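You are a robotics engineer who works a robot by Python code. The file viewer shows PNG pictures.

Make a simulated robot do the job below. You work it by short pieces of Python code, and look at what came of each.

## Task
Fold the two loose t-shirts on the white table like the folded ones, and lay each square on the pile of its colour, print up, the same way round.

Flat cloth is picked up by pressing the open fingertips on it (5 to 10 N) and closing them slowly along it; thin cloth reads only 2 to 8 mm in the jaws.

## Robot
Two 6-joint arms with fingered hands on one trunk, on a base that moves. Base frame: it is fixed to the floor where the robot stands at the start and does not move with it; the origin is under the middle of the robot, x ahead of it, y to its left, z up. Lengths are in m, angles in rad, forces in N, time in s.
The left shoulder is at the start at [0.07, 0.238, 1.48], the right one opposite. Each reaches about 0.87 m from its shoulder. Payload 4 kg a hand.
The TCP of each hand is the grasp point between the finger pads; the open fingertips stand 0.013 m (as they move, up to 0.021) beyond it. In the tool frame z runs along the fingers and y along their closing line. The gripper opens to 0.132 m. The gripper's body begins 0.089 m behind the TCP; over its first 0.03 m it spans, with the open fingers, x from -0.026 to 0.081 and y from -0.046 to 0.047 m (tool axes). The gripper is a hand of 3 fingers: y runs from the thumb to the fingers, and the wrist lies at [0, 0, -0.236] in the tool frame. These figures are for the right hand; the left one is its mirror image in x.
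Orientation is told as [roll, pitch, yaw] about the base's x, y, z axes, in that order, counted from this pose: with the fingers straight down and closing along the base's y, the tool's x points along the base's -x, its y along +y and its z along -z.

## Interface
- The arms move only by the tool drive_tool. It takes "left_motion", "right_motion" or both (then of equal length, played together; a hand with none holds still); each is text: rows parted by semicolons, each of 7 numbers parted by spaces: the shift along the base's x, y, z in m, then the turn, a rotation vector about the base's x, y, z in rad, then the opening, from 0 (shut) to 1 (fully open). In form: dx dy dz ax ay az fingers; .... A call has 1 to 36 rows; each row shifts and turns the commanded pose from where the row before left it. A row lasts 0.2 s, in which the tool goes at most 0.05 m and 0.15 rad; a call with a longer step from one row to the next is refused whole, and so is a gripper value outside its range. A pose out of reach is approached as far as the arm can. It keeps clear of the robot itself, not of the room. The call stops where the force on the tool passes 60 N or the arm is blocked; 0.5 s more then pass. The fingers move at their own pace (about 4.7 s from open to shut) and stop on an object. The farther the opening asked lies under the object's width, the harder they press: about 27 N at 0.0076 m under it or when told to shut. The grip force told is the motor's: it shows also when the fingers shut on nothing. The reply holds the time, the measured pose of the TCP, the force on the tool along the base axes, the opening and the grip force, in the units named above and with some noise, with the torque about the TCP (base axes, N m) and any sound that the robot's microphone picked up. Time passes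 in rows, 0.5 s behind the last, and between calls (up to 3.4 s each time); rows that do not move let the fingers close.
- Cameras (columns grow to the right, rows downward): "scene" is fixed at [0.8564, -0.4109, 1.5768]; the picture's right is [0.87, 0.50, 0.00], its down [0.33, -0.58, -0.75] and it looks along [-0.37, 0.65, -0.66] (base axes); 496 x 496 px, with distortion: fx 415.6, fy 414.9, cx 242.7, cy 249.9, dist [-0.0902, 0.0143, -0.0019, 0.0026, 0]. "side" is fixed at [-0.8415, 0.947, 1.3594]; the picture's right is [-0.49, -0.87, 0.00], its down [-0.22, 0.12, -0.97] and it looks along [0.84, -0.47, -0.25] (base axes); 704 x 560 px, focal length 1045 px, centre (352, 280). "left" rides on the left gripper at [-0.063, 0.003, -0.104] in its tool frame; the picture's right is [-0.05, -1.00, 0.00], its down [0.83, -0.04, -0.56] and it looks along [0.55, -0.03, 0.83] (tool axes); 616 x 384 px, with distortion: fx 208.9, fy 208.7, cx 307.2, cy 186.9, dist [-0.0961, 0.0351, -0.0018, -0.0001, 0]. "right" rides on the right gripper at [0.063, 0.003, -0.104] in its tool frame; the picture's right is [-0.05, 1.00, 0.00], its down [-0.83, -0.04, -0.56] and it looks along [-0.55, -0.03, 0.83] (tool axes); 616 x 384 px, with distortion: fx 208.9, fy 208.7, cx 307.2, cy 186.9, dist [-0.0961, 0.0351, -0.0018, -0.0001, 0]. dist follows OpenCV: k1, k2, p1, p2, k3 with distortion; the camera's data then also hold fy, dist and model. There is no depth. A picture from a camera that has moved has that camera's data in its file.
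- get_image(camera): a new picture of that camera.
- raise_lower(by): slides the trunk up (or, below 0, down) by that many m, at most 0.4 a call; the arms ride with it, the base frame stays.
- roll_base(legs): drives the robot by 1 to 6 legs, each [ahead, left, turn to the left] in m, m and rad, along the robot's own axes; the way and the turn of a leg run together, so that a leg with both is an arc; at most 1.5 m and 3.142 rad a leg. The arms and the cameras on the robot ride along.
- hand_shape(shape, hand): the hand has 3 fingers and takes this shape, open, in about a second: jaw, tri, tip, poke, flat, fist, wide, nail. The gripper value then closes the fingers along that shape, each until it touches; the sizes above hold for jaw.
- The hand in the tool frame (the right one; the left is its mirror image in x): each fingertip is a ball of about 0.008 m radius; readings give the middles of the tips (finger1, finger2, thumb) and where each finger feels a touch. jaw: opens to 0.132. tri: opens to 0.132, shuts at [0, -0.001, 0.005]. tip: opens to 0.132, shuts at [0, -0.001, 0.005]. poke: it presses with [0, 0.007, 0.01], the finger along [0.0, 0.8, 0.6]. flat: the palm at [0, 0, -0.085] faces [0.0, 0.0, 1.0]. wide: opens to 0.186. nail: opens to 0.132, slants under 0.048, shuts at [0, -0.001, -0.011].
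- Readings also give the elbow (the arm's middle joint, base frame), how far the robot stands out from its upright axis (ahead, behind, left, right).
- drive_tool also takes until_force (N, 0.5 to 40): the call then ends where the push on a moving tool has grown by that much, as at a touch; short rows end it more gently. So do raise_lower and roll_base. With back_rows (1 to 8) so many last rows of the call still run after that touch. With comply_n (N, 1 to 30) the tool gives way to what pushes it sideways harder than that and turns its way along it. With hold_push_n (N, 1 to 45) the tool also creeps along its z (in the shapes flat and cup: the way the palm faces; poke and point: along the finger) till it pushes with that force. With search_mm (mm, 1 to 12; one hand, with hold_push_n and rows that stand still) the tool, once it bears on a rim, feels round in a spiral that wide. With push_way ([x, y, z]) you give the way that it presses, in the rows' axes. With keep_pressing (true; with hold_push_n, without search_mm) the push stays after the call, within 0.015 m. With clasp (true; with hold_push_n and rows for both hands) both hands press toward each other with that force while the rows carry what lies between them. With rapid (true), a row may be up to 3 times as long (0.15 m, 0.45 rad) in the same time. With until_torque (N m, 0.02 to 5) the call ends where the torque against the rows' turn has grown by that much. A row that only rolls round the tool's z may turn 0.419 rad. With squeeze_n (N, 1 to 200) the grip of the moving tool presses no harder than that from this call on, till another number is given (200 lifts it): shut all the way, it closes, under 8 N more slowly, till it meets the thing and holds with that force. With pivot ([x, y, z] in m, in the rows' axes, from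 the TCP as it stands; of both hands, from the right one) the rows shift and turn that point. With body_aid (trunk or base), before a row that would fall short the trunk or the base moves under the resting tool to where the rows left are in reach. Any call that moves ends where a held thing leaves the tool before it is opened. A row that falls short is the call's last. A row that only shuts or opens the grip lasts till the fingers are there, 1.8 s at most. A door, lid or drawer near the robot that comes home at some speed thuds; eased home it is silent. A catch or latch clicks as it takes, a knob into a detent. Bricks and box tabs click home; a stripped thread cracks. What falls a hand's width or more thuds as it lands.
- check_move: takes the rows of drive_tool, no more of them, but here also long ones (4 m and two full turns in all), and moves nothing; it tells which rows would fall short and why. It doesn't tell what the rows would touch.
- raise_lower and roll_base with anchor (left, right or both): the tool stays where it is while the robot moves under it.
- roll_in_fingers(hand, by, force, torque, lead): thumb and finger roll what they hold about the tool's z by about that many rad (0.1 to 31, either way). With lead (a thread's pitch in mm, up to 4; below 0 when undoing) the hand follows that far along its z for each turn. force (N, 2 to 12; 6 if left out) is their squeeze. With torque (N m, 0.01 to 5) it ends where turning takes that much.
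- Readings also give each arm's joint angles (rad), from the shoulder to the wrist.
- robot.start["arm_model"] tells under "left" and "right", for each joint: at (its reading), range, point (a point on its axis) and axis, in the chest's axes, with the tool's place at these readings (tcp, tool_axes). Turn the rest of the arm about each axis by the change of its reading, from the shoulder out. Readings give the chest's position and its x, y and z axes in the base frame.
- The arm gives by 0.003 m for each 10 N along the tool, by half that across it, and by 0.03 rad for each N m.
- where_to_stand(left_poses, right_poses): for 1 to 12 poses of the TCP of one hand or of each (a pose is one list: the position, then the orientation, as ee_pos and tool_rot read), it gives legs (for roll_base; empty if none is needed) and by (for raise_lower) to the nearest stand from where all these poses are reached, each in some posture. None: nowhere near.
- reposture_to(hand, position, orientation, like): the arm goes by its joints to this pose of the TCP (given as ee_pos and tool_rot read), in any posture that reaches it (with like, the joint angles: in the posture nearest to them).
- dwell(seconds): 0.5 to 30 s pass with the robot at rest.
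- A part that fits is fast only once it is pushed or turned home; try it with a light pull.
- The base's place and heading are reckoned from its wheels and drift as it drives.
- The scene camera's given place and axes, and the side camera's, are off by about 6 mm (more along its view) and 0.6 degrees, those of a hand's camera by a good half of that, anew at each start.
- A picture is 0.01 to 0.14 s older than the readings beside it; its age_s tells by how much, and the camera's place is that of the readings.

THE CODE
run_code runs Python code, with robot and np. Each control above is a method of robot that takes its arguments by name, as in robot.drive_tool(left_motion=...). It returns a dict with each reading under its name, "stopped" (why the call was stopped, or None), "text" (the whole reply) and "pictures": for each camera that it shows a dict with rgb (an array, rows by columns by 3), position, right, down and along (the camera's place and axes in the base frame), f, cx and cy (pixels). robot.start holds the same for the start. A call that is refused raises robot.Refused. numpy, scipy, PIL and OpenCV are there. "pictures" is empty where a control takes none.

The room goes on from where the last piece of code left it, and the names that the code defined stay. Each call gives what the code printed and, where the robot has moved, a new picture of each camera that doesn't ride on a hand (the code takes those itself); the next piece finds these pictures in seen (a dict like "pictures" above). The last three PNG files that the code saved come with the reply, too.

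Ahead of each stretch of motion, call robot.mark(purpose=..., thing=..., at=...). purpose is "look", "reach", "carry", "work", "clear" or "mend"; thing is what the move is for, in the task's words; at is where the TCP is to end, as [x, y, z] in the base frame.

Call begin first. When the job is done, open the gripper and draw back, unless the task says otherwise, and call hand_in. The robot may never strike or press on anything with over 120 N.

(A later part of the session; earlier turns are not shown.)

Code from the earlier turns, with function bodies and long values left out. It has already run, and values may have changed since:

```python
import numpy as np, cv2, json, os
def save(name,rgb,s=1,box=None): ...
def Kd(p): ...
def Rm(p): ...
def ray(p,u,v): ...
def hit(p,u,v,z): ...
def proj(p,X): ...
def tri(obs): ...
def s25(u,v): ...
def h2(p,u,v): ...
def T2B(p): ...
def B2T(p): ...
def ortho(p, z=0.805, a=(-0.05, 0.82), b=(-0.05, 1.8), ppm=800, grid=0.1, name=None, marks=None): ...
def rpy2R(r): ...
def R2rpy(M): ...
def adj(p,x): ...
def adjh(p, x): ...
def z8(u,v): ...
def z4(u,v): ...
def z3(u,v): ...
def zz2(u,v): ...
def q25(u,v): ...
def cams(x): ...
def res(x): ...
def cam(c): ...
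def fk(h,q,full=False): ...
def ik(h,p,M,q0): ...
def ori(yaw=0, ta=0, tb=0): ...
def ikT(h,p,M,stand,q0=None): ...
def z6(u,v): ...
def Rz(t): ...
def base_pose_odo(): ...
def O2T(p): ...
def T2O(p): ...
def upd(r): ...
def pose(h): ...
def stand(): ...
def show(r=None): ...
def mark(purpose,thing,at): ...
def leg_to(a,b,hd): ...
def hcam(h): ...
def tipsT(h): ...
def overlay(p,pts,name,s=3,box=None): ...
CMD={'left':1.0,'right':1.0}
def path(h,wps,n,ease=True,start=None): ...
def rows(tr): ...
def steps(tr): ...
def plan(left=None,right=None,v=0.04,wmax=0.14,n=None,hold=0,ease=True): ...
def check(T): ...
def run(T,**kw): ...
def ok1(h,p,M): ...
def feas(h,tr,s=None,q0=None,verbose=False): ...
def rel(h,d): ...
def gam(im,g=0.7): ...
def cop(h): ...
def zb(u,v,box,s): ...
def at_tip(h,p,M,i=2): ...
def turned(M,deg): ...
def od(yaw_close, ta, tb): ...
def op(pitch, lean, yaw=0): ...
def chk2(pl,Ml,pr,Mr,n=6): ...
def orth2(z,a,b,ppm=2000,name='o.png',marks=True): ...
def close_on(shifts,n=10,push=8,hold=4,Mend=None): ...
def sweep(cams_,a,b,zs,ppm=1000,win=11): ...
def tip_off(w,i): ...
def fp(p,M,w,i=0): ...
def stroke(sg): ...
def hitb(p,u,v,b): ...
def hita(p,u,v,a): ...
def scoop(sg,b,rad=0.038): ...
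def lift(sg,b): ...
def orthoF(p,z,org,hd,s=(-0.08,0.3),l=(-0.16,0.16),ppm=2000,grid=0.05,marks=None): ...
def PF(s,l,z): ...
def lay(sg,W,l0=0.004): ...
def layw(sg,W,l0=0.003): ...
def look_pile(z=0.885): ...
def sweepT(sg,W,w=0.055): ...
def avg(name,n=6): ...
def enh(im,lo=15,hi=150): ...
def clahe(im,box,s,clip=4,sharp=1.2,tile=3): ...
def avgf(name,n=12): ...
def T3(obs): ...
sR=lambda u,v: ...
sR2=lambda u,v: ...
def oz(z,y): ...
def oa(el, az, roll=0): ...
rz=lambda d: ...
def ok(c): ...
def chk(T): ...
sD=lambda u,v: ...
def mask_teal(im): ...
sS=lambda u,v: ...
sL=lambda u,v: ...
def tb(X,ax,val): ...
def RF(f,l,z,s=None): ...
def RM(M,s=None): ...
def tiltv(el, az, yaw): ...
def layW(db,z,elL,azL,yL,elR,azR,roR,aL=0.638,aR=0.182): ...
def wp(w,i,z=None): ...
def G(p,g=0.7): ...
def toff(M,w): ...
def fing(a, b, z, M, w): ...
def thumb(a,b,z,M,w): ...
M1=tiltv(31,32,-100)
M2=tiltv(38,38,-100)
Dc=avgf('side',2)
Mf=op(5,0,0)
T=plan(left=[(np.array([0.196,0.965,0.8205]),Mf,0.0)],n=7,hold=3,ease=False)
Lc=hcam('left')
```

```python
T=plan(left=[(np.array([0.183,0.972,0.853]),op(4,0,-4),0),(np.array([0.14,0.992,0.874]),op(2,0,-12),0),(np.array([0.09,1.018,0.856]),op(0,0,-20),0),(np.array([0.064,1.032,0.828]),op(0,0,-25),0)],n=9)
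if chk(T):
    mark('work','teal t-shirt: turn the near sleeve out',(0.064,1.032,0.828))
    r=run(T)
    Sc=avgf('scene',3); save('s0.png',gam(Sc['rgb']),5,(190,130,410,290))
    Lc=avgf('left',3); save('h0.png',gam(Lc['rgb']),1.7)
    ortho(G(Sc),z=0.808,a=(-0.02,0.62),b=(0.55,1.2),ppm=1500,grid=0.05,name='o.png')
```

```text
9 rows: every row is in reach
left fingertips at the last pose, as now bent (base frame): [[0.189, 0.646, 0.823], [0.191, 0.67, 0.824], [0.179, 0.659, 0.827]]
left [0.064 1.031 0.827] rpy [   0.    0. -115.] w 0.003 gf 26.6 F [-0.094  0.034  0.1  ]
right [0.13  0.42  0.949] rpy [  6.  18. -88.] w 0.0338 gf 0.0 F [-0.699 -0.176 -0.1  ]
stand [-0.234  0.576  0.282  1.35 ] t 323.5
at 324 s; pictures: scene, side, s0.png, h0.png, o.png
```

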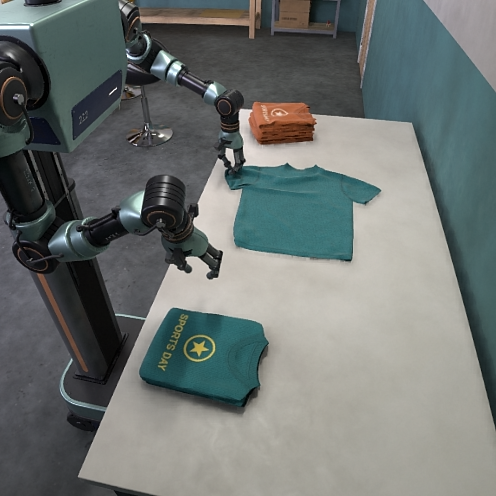

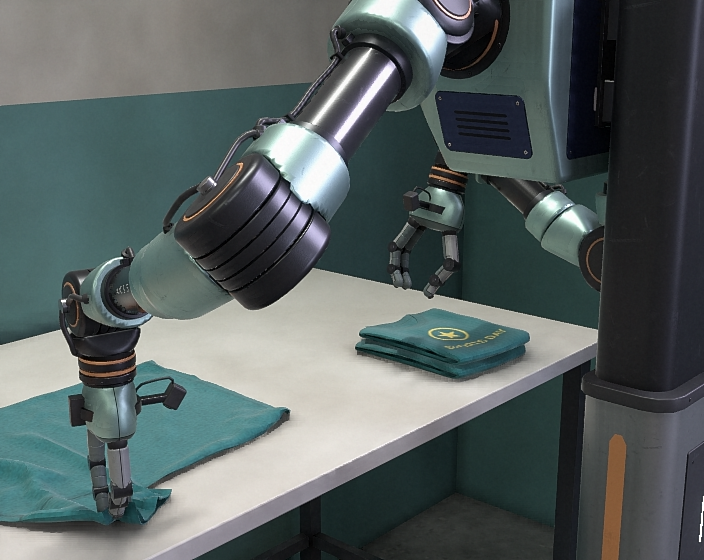

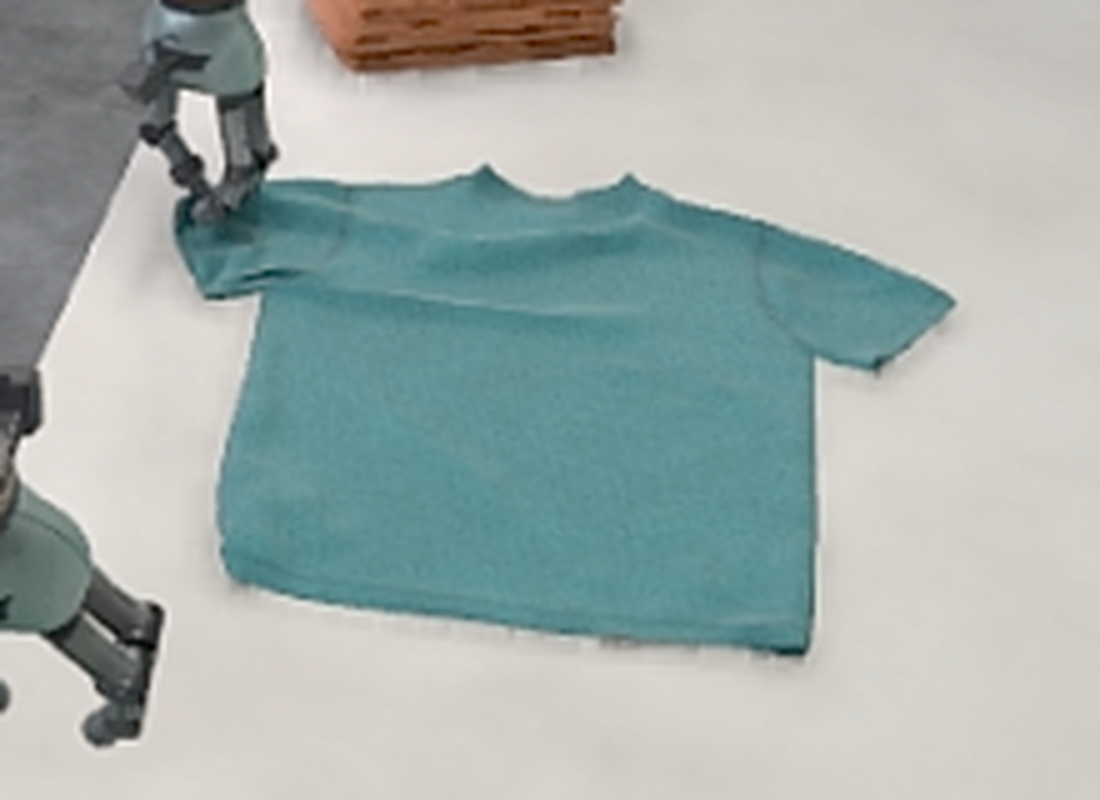

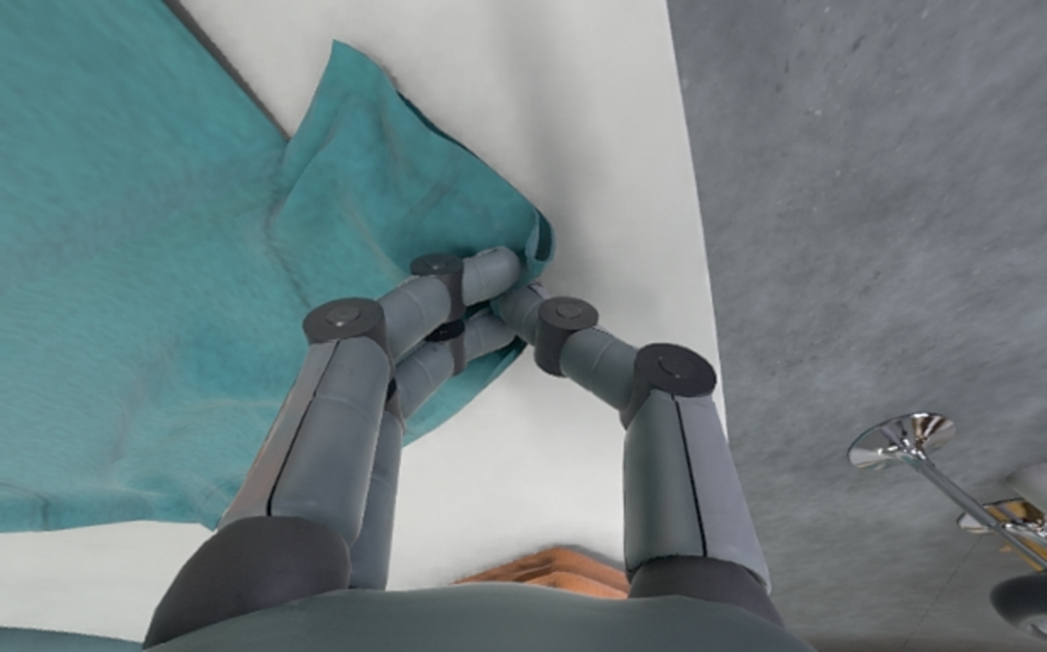

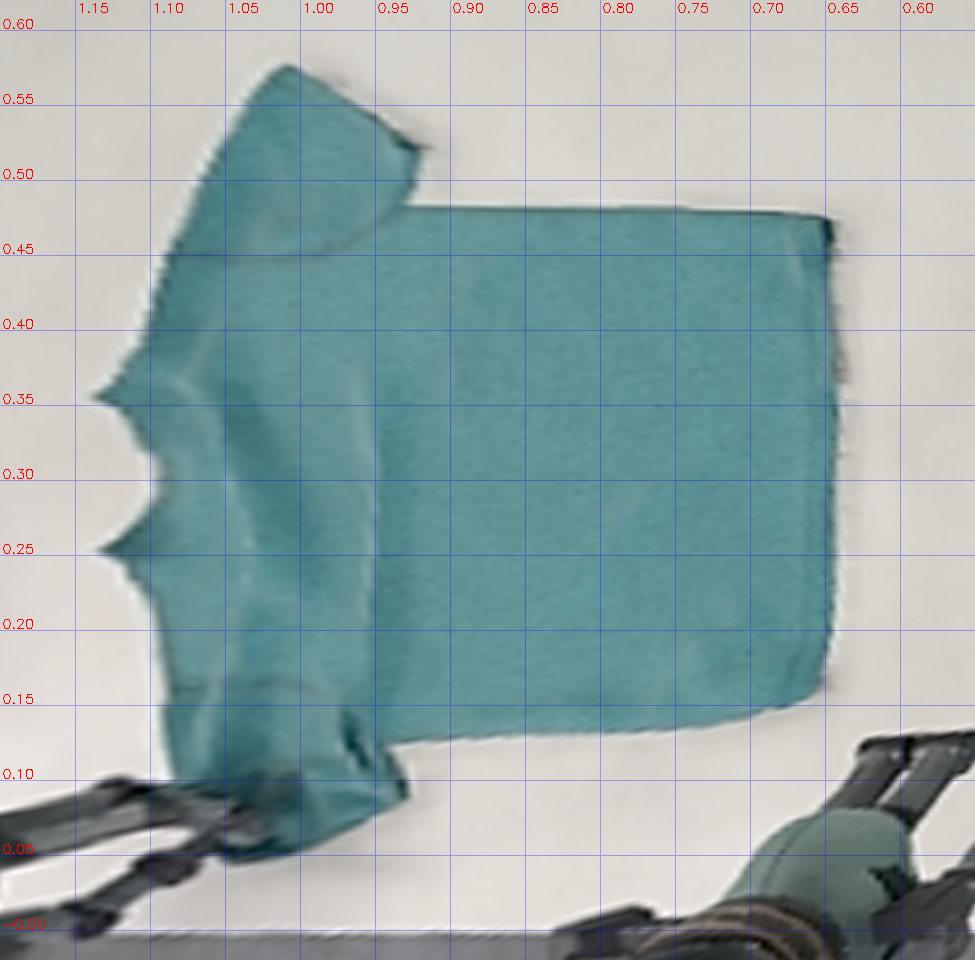

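```python
M1=op(0,0,-22)
T=plan(left=[(fing(0.068,1.028,0.817,M1,0.02),M1,0.02,1.0),(fing(0.045,1.028,0.8145,M1,0.028),M1,0.028,0.6),(fing(0.018,1.03,0.816,M1,0.036),M1,0.036,0.6),(fing(0.03,1.02,0.865,M1,0.05),M1,0.05,0.6),(np.array([0.17,0.93,0.885]),op(0,0,-10),0.075,1.2),(np.array([0.275,0.885,0.85]),op(0,0,0),0.098,1.2)],n=22)
if chk(T):
    mark('work','teal t-shirt: smooth it',(0.275,1.14,0.82))
    r=run(T)
    Lc=hcam('left'); Dc=cam('side'); save('s1.png',gam(Dc['rgb']),3,(0,340,330,540))
    print(tipsT('left'))
```

```text
22 rows: left hand would fall short: row 10, 11, 12, 13 (row 10: the arm can't take that pose from this posture; short by 0.004 m and 0.0 rad; another posture of the arm reaches the last pose; with body_aid the robot looks for a place from which the rows are in reach)
left fingertips at the last pose, as now bent (base frame): [[0.441, 0.583, 0.846], [0.434, 0.606, 0.846], [0.428, 0.591, 0.85]]
at 324 s; pictures: scene, side
```

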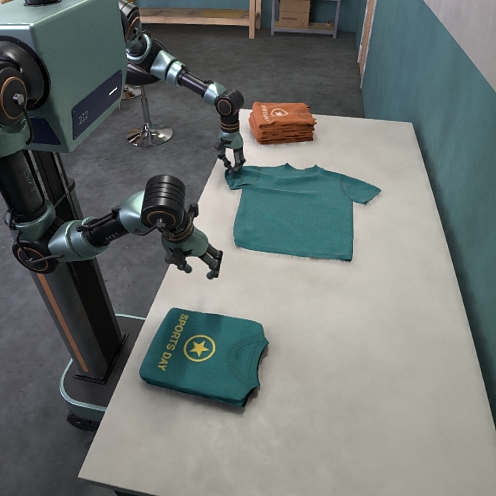

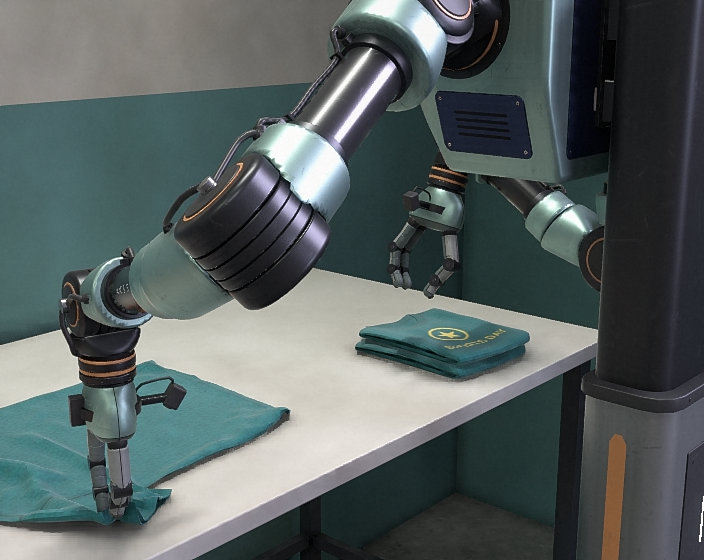

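```python
M1=op(-3,0,-22); M2=op(-10,0,-22); M3=op(-16,0,-22)
T=plan(left=[(fing(0.068,1.028,0.817,M1,0.02),M1,0.02,1.0),(fing(0.047,1.028,0.8145,M2,0.028),M2,0.028,0.6),(fing(0.024,1.028,0.816,M3,0.034),M3,0.034,0.6),(fing(0.04,1.015,0.865,M3,0.048),M3,0.048,0.6),(np.array([0.17,0.93,0.885]),op(-4,0,-10),0.075,1.3),(np.array([0.275,0.885,0.85]),op(0,0,0),0.098,1.2)],n=22)
if chk(T):
    mark('work','teal t-shirt: smooth it',(0.275,1.14,0.82))
    r=run(T)
    Lc=hcam('left'); Dc=cam('side'); save('s1.png',gam(Dc['rgb']),3,(0,340,330,560))
    print(tipsT('left'))
```

```text
22 rows: every row is in reach
left fingertips at the last pose, as now bent (base frame): [[0.441, 0.583, 0.846], [0.433, 0.606, 0.846], [0.428, 0.591, 0.85]]
left [0.275 0.886 0.851] rpy [  0.   0. -90.] w 0.0973 gf 0.1 F [-0.41  0.04  0.1 ]
right [0.13  0.419 0.949] rpy [  6.  18. -88.] w 0.0338 gf 0.1 F [-0.545 -0.337  0.1  ]
stand [-0.234  0.576  0.282  1.35 ] t 328.9
[[0.331 0.873 0.844]
 [0.332 0.897 0.845]
 [0.218 0.886 0.847]]
at 329 s; pictures: scene, side, s1.png
```

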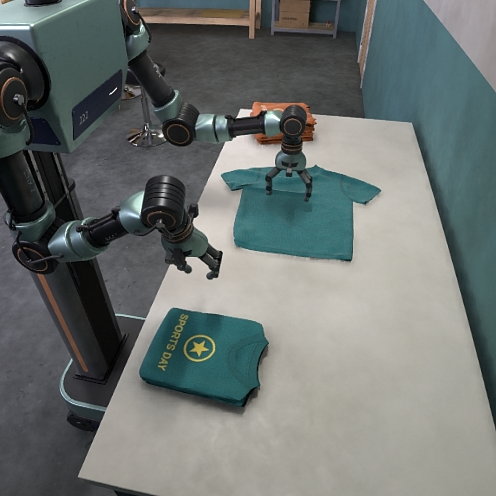

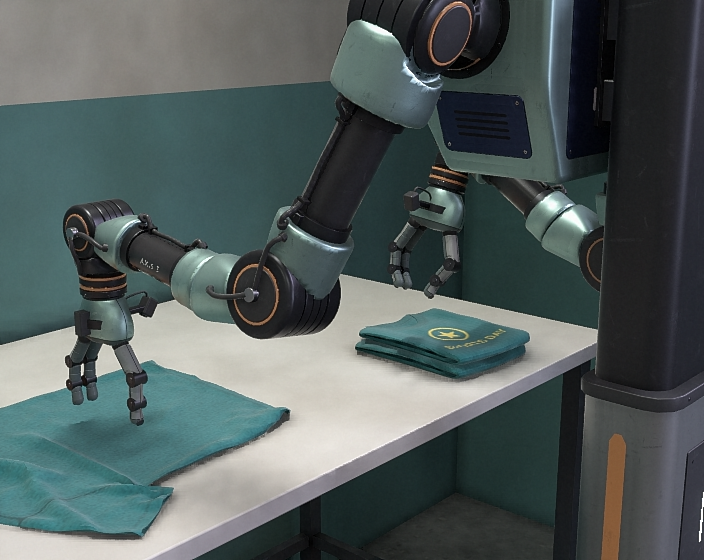

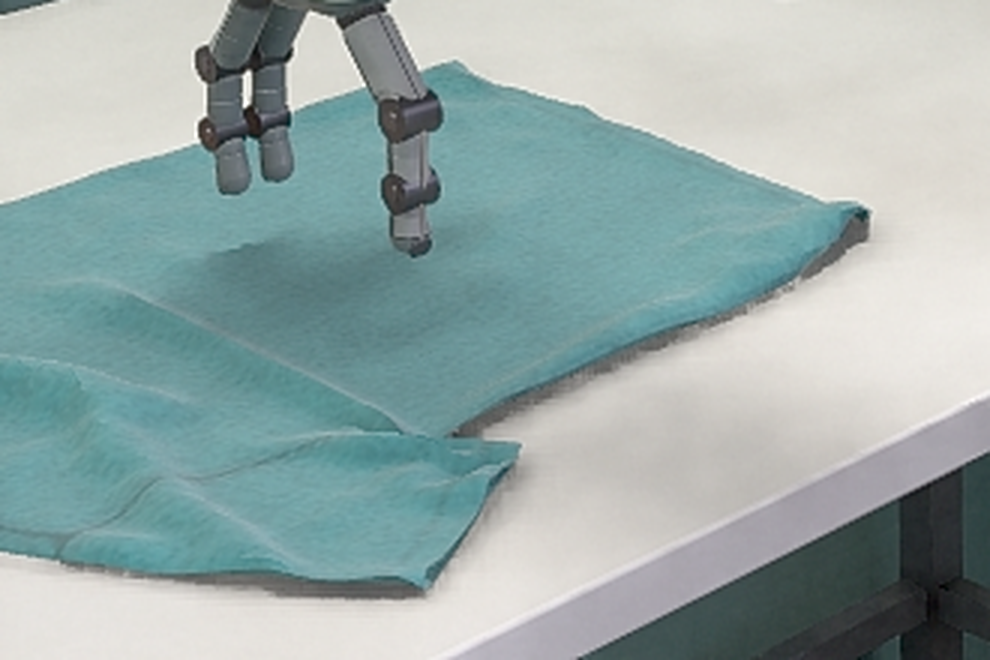

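```python
Ms=op(1,0,0)
T=plan(left=[(np.array([0.275,0.905,0.8205]),Ms,0.098,0.5),(np.array([0.275,1.005,0.8195]),Ms,0.098,1.0)],n=8)
if chk(T):
    r=run(T)
    Sc=cam('scene'); Dc=cam('side'); save('s1.png',gam(Dc['rgb']),3,(0,340,330,560))
    ortho(G(Sc),z=0.808,a=(-0.02,0.62),b=(0.55,1.2),ppm=1300,grid=0.05,name='o.png')
```

```text
8 rows: every row is in reach
left fingertips at the last pose, as now bent (base frame): [[0.447, 0.712, 0.814], [0.439, 0.735, 0.814], [0.336, 0.685, 0.814]]
left [0.274 1.005 0.819] rpy [  1.  -0. -90.] w 0.0973 gf 0.1 F [-0.316  0.006  0.1  ]
right [0.13  0.419 0.949] rpy [  6.  18. -88.] w 0.0338 gf 0.1 F [-0.639 -0.303  0.2  ]
stand [-0.234  0.576  0.282  1.35 ] t 331.6
at 332 s; pictures: scene, side, s1.png, o.png
```

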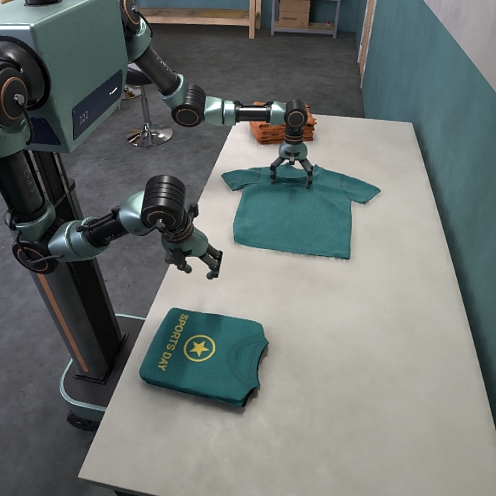

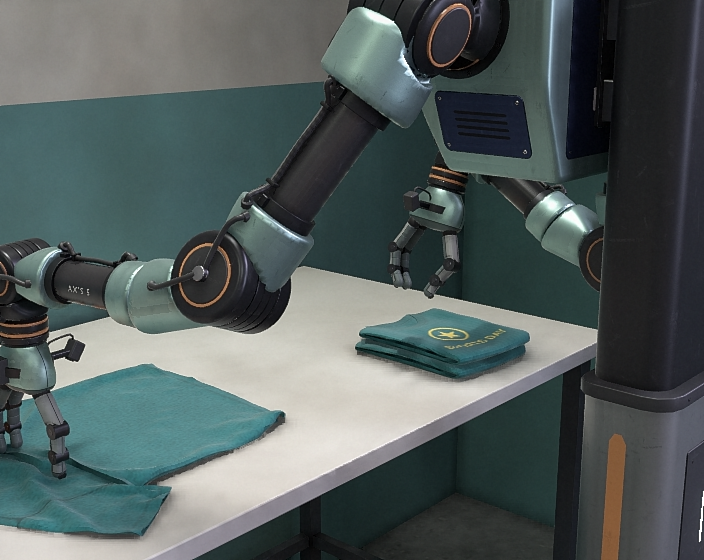

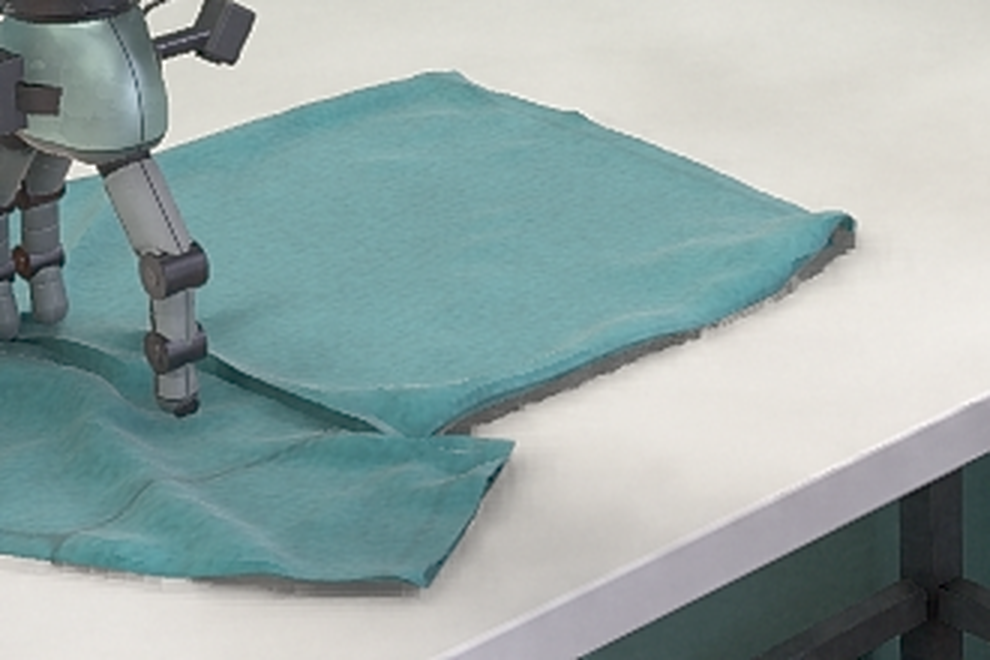

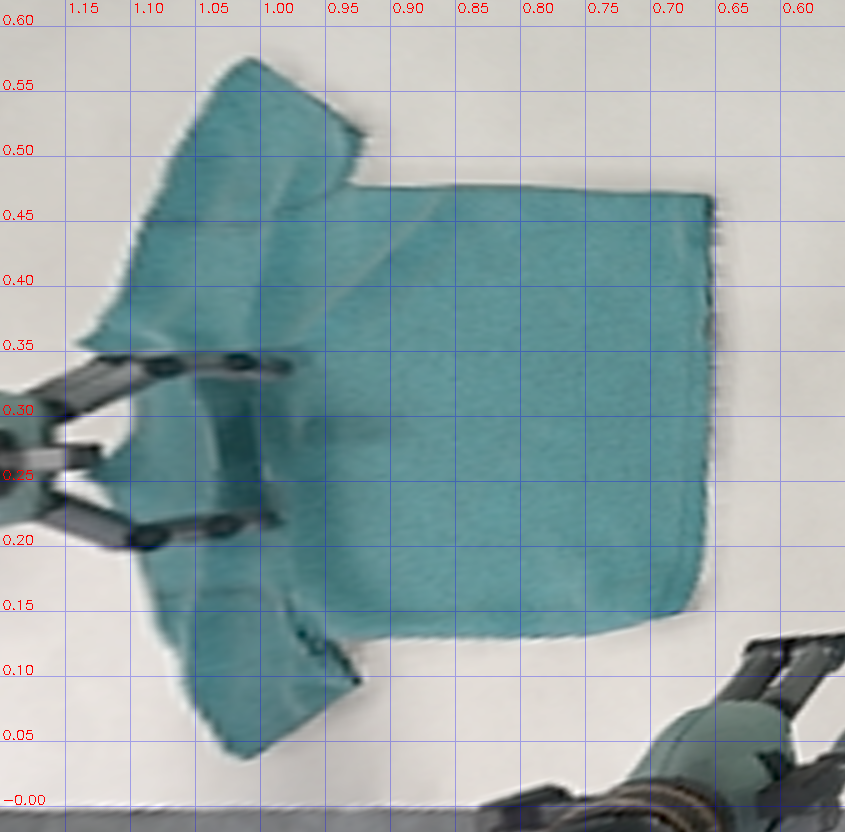

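```python
T=plan(left=[(np.array([0.277,1.008,0.85]),Ms,0.096,0.7),(np.array([0.303,1.072,0.862]),Ms,0.086,1.0)],n=6)
if chk(T):
    mark('mend','teal t-shirt: pull the pleat out',(0.303,1.072,0.82))
    r=run(T)
    r=robot.roll_base(legs=[leg_to(-0.21,0.84,0)],anchor='left'); upd(r); show(r); print(r['stopped'])
    Lc=avgf('left',3); Rc=avgf('right',3); Sc=cam('scene')
    save('h0.png',gam(np.vstack([Lc['rgb'],Rc['rgb']])),1.7)
    ortho(G(Rc),z=0.808,a=(-0.02,0.62),b=(0.55,1.0),ppm=1500,grid=0.05,name='o.png')
    ortho(G(Lc),z=0.812,a=(0.1,0.5),b=(0.9,1.2),ppm=2200,grid=0.05,name='o2.png')
```

```text
6 rows: every row is in reach
left fingertips at the last pose, as now bent (base frame): [[0.452, 0.786, 0.857], [0.445, 0.809, 0.857], [0.341, 0.759, 0.857]]
left [0.304 1.072 0.862] rpy [  1.  -0. -90.] w 0.0841 gf 0.0 F [-0.134 -0.377  0.   ]
right [0.13  0.42  0.949] rpy [  6.  18. -88.] w 0.0338 gf 0.0 F [-0.672 -0.398  0.1  ]
stand [-0.234  0.576  0.282  1.35 ] t 333.4
left [0.301 1.071 0.862] rpy [  1.   0. -90.] w 0.0844 gf 0.1 F [-0.283  0.101  0.   ]
right [0.152 0.68  0.949] rpy [  6.  18. -88.] w 0.0338 gf 0.1 F [-0.511 -0.243  0.   ]
stand [-0.214  0.837  0.11   1.35 ] t 339.1
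None
at 339 s; pictures: scene, side, h0.png, o.png, o2.png
```

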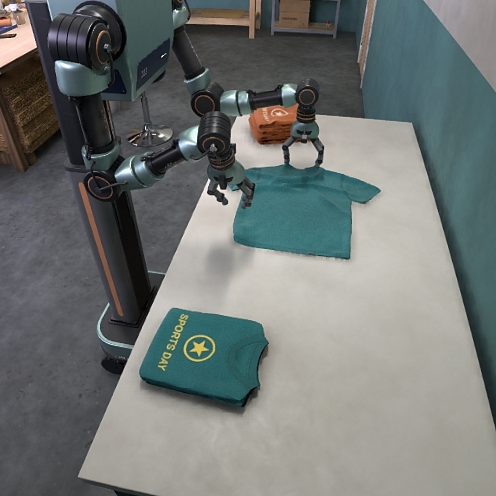

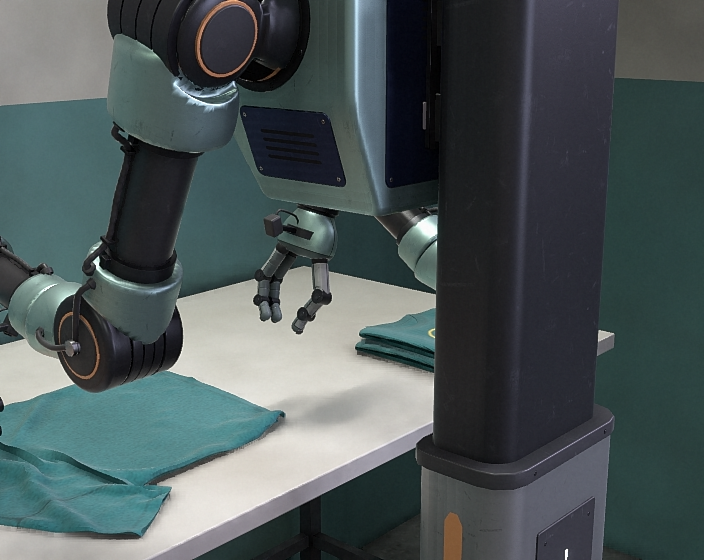

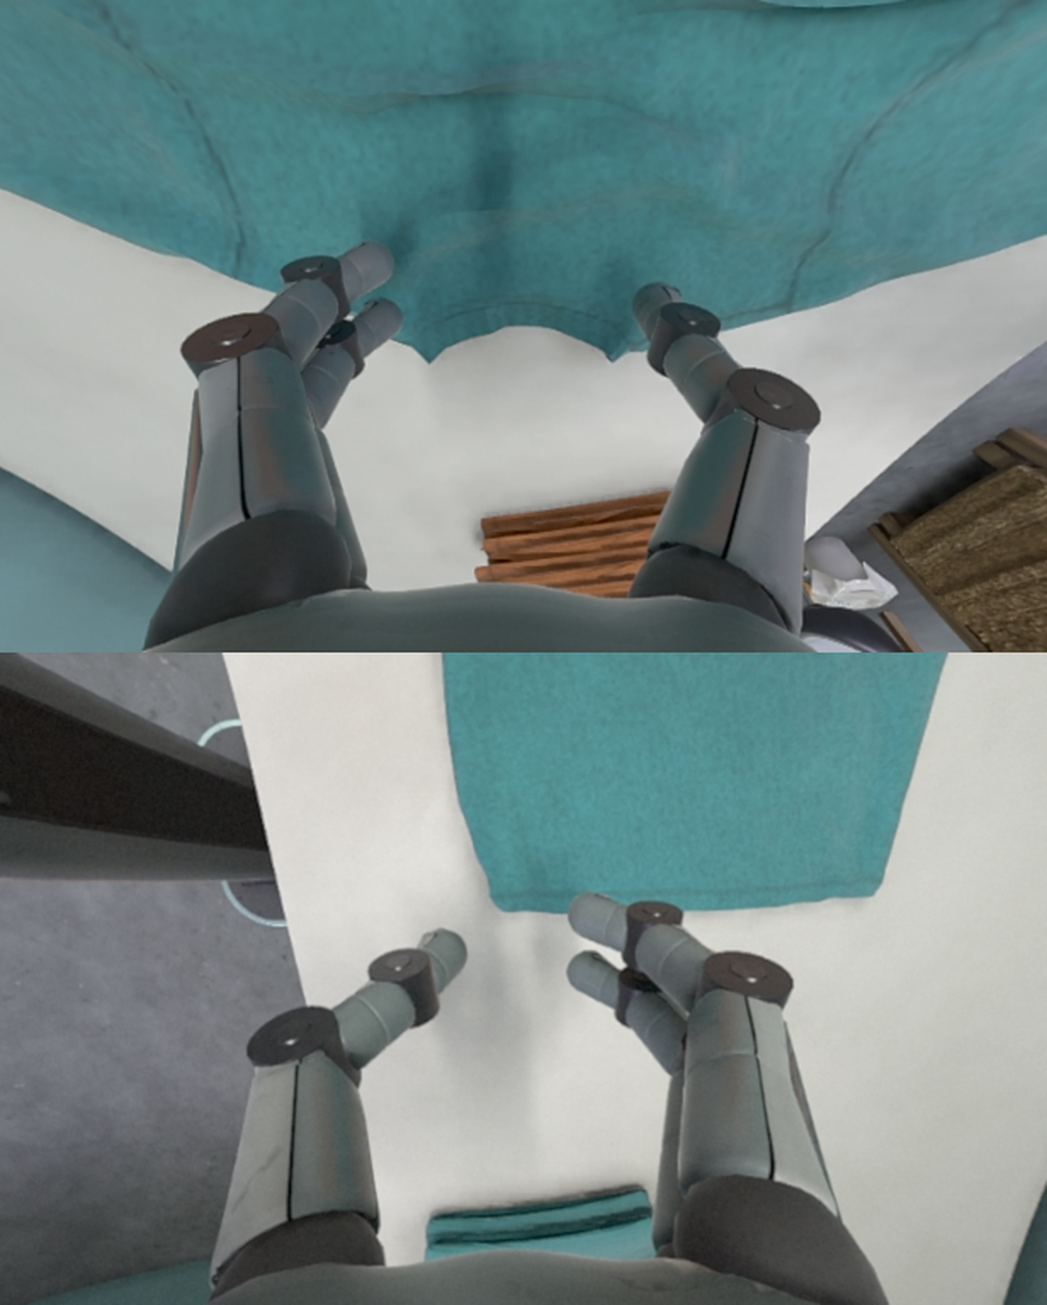

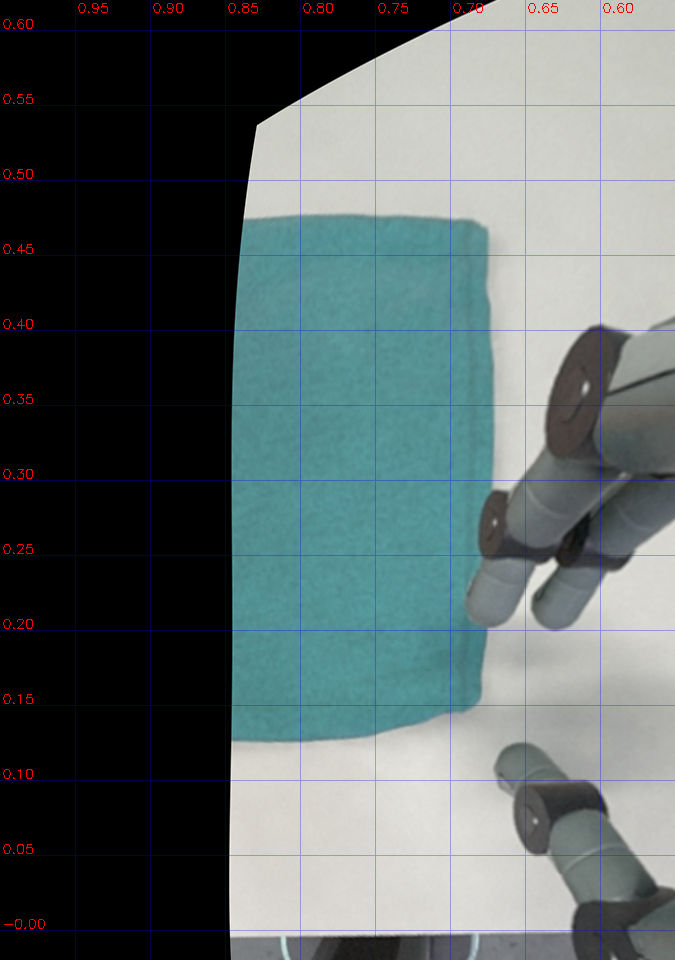

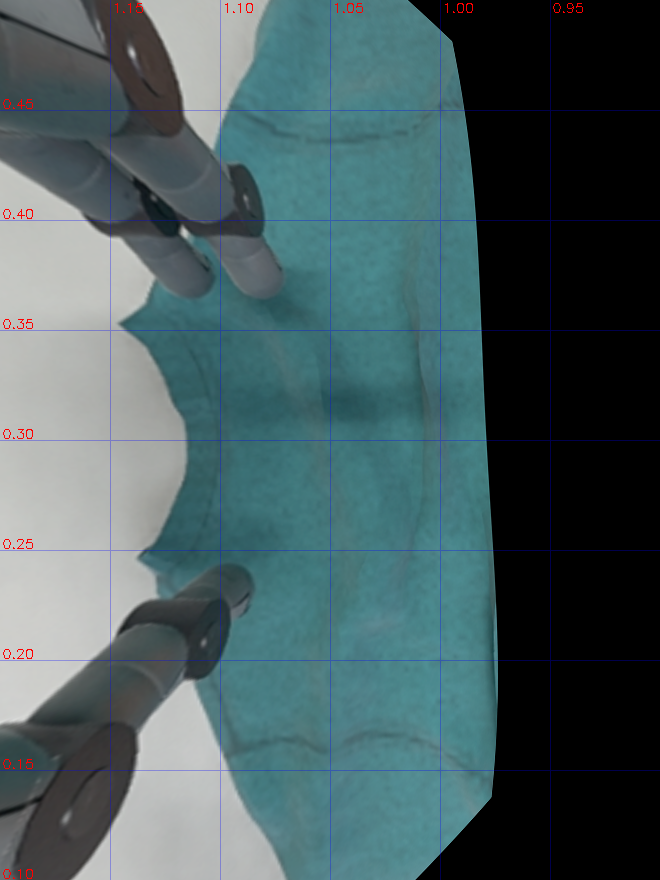

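```python
MLs=op(1,0,0); MRs=op(1.6,10,0)
T=plan(left=[(np.array([0.296,1.09,0.85]),MLs,0.115,2.0),(np.array([0.296,1.09,0.821]),MLs,0.115,1.0)],right=[(np.array([0.27,0.708,0.865]),MRs,0.10,2.0),(np.array([0.29,0.712,0.821]),MRs,0.115,1.0)],n=15)
if chk(T):
    mark('mend','teal t-shirt: pull the pleat out',(0.296,1.11,0.817))
    r=run(T)
    T=plan(left=[(np.array([0.296,1.09,0.8195]),MLs,0.115)],right=[(np.array([0.29,0.712,0.8205]),MRs,0.115)],n=1,hold=4)
    r=run(T,hold_push_n=5); cop('left'); cop('right'); print(tipsT('left'),tipsT('right'))
```

```text
15 rows: right hand would fall short: row 7, 8, 9, 10 (row 7: the arm would meet the robot's body; short by 0.016 m and 0.017 rad; the last pose is in reach with the trunk moved by 0.05 m; with body_aid the robot looks for a place from which the rows are in reach)
left fingertips at the last pose, as now bent (base frame): [[0.435, 0.798, 0.817], [0.427, 0.821, 0.817], [0.334, 0.775, 0.815]]
right fingertips at the last pose, as now bent (base frame): [[0.524, 0.454, 0.819], [0.531, 0.432, 0.814], [0.479, 0.426, 0.816]]
at 339 s; pictures: scene, side
```

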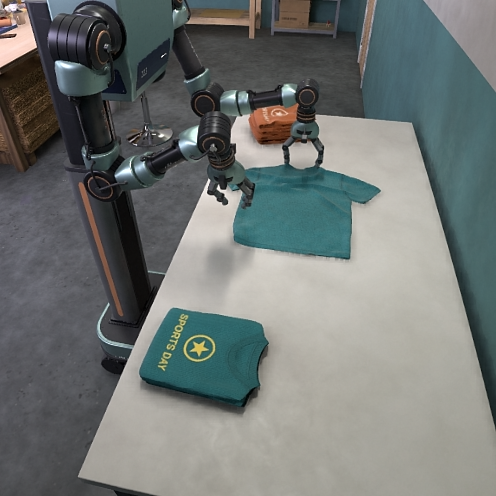

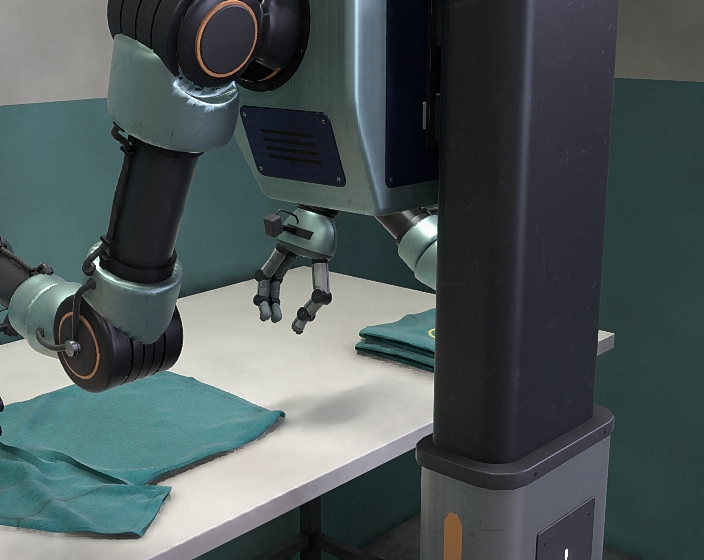

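```python
MLs=op(1,0,0); MRs=op(2,15,0)
T=plan(left=[(np.array([0.296,1.09,0.85]),MLs,0.115,2.0),(np.array([0.296,1.09,0.821]),MLs,0.115,1.0)],right=[(np.array([0.27,0.703,0.865]),op(2,16),0.10,2.0),(np.array([0.29,0.708,0.822]),MRs,0.115,1.0)],n=15)
if chk(T):
    mark('mend','teal t-shirt: pull the pleat out',(0.296,1.11,0.817))
    r=run(T)
    T=plan(left=[(np.array([0.296,1.09,0.8195]),MLs,0.115)],right=[(np.array([0.29,0.708,0.821]),MRs,0.115)],n=1,hold=4)
    r=run(T,hold_push_n=5); cop('left'); cop('right'); print(tipsT('left'),tipsT('right'))
```

```text
15 rows: every row is in reach
left fingertips at the last pose, as now bent (base frame): [[0.435, 0.798, 0.817], [0.427, 0.821, 0.817], [0.334, 0.775, 0.815]]
right fingertips at the last pose, as now bent (base frame): [[0.525, 0.451, 0.821], [0.532, 0.429, 0.815], [0.48, 0.422, 0.817]]
left [0.296 1.09  0.821] rpy [  1.   0. -90.] w 0.1148 gf 0.0 F [ 0.034  0.094 -0.1  ]
right [0.291 0.708 0.822] rpy [  2.  15. -89.] w 0.1144 gf 0.0 F [-0.921 -0.203  0.   ]
stand [-0.214  0.837  0.11   1.35 ] t 342.9
left [0.297 1.091 0.815] rpy [  1.   0. -90.] w 0.115 gf 0.0 F [-0.256 -0.121  3.8  ]
right [0.29  0.709 0.816] rpy [  2.  15. -89.] w 0.1148 gf 0.1 F [-0.685 -1.03   4.5  ]
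stand [-0.214  0.837  0.11   1.35 ] t 344.2
left centre of pressure (da,db) [-0.049 -0.005]
right centre of pressure (da,db) [-0.017  0.006]
[[0.362 1.078 0.81 ]
 [0.363 1.102 0.811]
 [0.23  1.091 0.809]] [[0.355 0.722 0.816]
 [0.355 0.698 0.81 ]
 [0.224 0.71  0.81 ]]
at 344 s; pictures: scene, side
```

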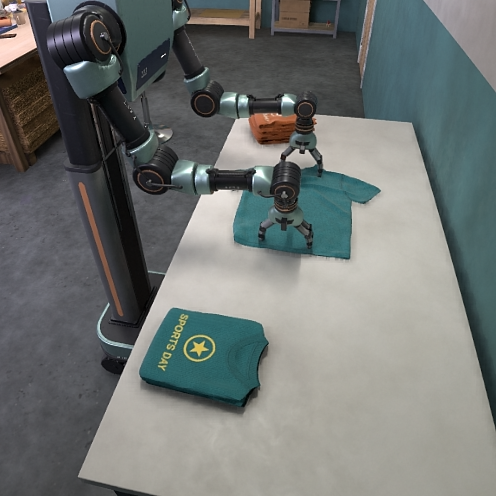

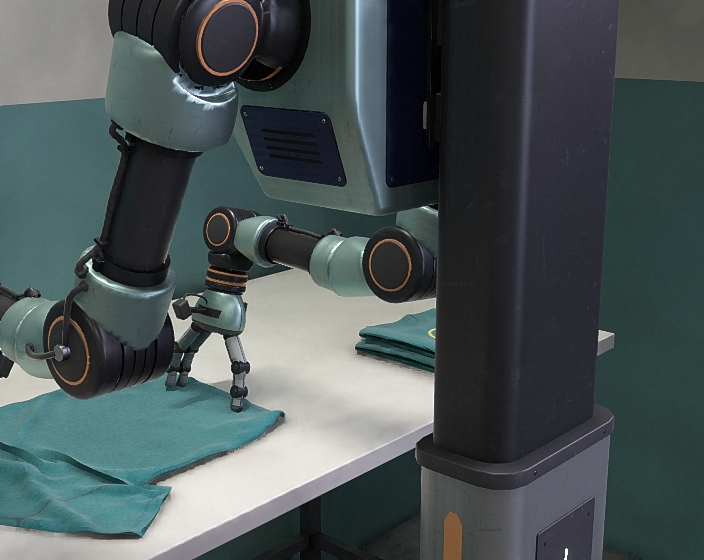

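```python
pL,_=pose('left'); pR,_=pose('right')
T=plan(left=[(pL+[0,0.001,0],op(0.3,0),0.115,0.3),(pL+[0,0.018,0],op(0.3,0),0.115,1)],right=[(pR+[0,-0.001,0],MRs,0.115,0.3),(pR+[0,-0.017,0],MRs,0.115,1)],n=8,hold=1)
r=run(T,hold_push_n=5); cop('left'); cop('right')
Sc=avgf('scene',2); Dc=cam('side'); Lc=hcam('left'); save('s1.png',gam(Dc['rgb']),3,(0,340,330,560))
save('h0.png',gam(Lc['rgb']),1.7)
ortho(G(Sc),z=0.808,a=(-0.02,0.62),b=(0.55,1.2),ppm=1300,grid=0.05,name='o.png')
```

```text
left [0.297 1.107 0.814] rpy [  0.  -0. -90.] w 0.1144 gf 0.1 F [-0.409 -1.447  5.5  ]
right [0.29  0.694 0.816] rpy [  2.  15. -90.] w 0.1156 gf 0.0 F [-0.749  2.071  6.4  ]
stand [-0.214  0.837  0.11   1.35 ] t 346.5
left centre of pressure (da,db) [-0.042 -0.004]
right centre of pressure (da,db) [-0.037  0.008]
at 347 s; pictures: scene, side, s1.png, h0.png, o.png
```

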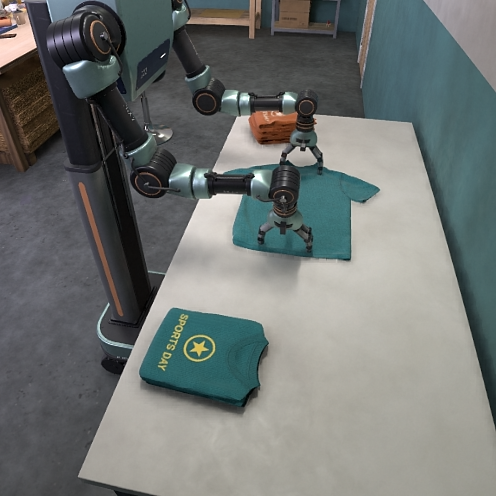

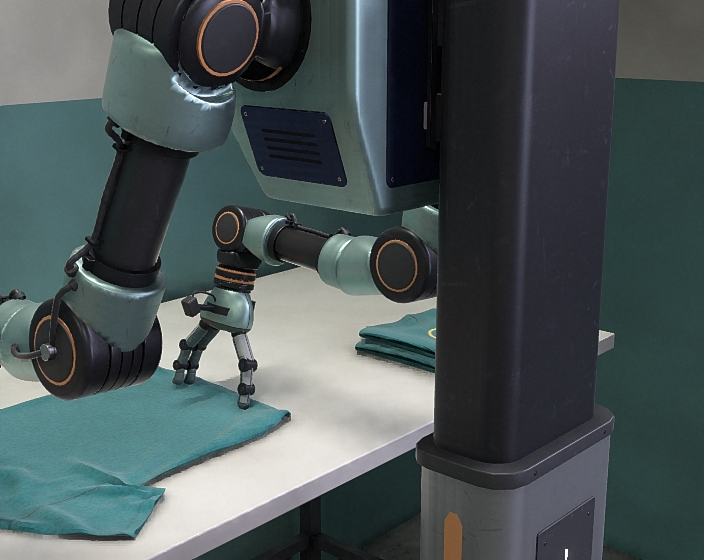

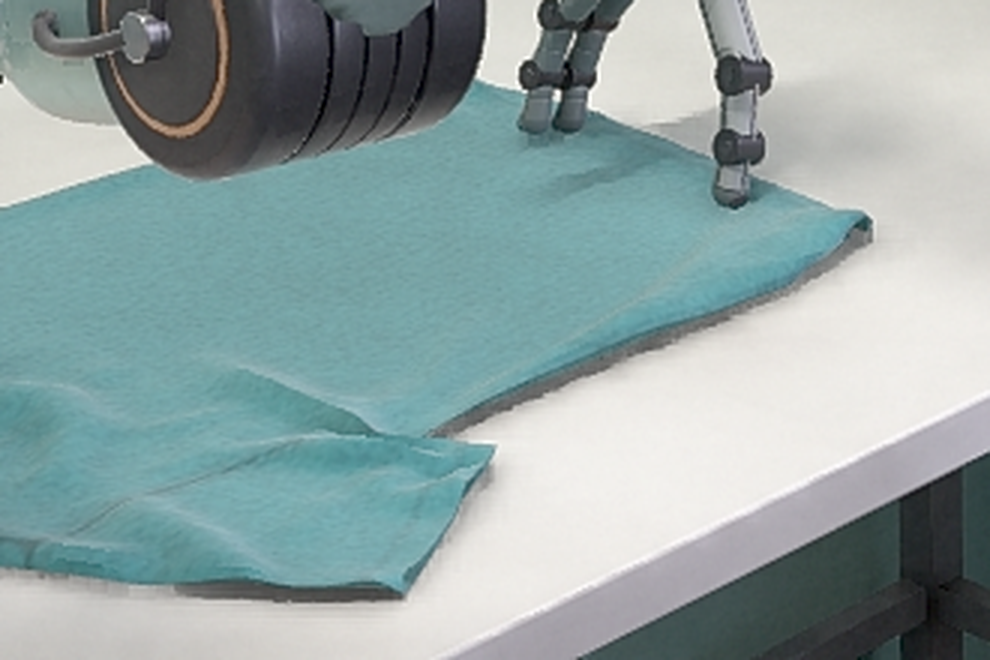

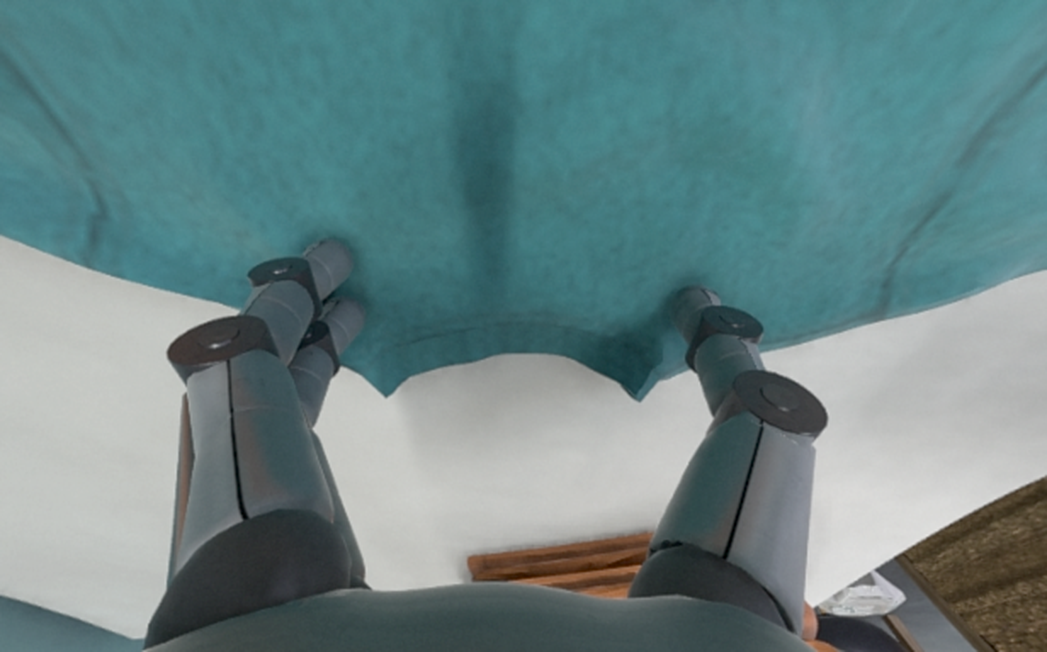

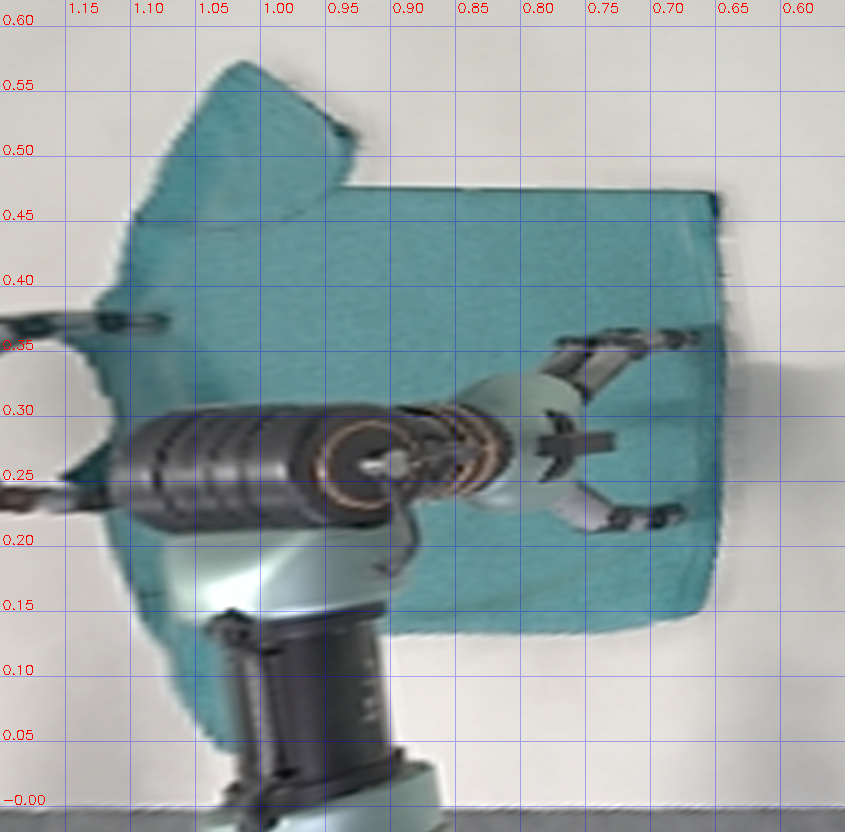

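```python
pL,_=pose('left'); pR,_=pose('right')
ML=op(1,-6,0); MR=op(4,16,0)
T=plan(left=[(pL+[0,0,0.03],op(0.3,0),0.112,0.5),(np.array([0.18,1.06,0.885]),op(1,-4),0.07,1.2),(np.array([0.075,1.028,0.875]),ML,0.034,1.2)],right=[(pR+[0,0,0.03],MRs,0.112,0.5),(np.array([0.22,0.69,0.885]),MR,0.07,1.2),(np.array([0.175,0.692,0.875]),MR,0.034,1.2)],n=16)
if chk(T):
    mark('reach','teal t-shirt: near sleeve and hem corner',(0.075,1.028,0.82))
    r=run(T)
    Lc=avgf('left',3); Rc=avgf('right',3); Sc=avgf('scene',3)
    ortho(G(Rc),z=0.808,a=(0.05,0.35),b=(0.60,0.85),ppm=3000,grid=0.02,name='o.png')
    ortho(G(Lc),z=0.808,a=(-0.02,0.28),b=(0.92,1.17),ppm=3000,grid=0.02,name='o2.png')
    ortho(G(Sc),z=0.808,a=(-0.02,0.62),b=(0.55,1.2),ppm=1500,grid=0.05,name='o3.png')
```

```text
16 rows: every row is in reach
left fingertips at the last pose, as now bent (base frame): [[0.259, 0.671, 0.87], [0.251, 0.693, 0.868], [0.132, 0.638, 0.867]]
right fingertips at the last pose, as now bent (base frame): [[0.458, 0.409, 0.875], [0.468, 0.388, 0.869], [0.339, 0.354, 0.862]]
left [0.075 1.029 0.873] rpy [  2.  -6. -90.] w 0.0342 gf 0.0 F [-0.289 -0.216 -0.1  ]
right [0.175 0.691 0.871] rpy [  5.  16. -89.] w 0.0324 gf 0.1 F [-0.417 -0.276 -0.2  ]
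stand [-0.214  0.837  0.11   1.35 ] t 350.4
at 350 s; pictures: scene, side, o.png, o2.png, o3.png
```

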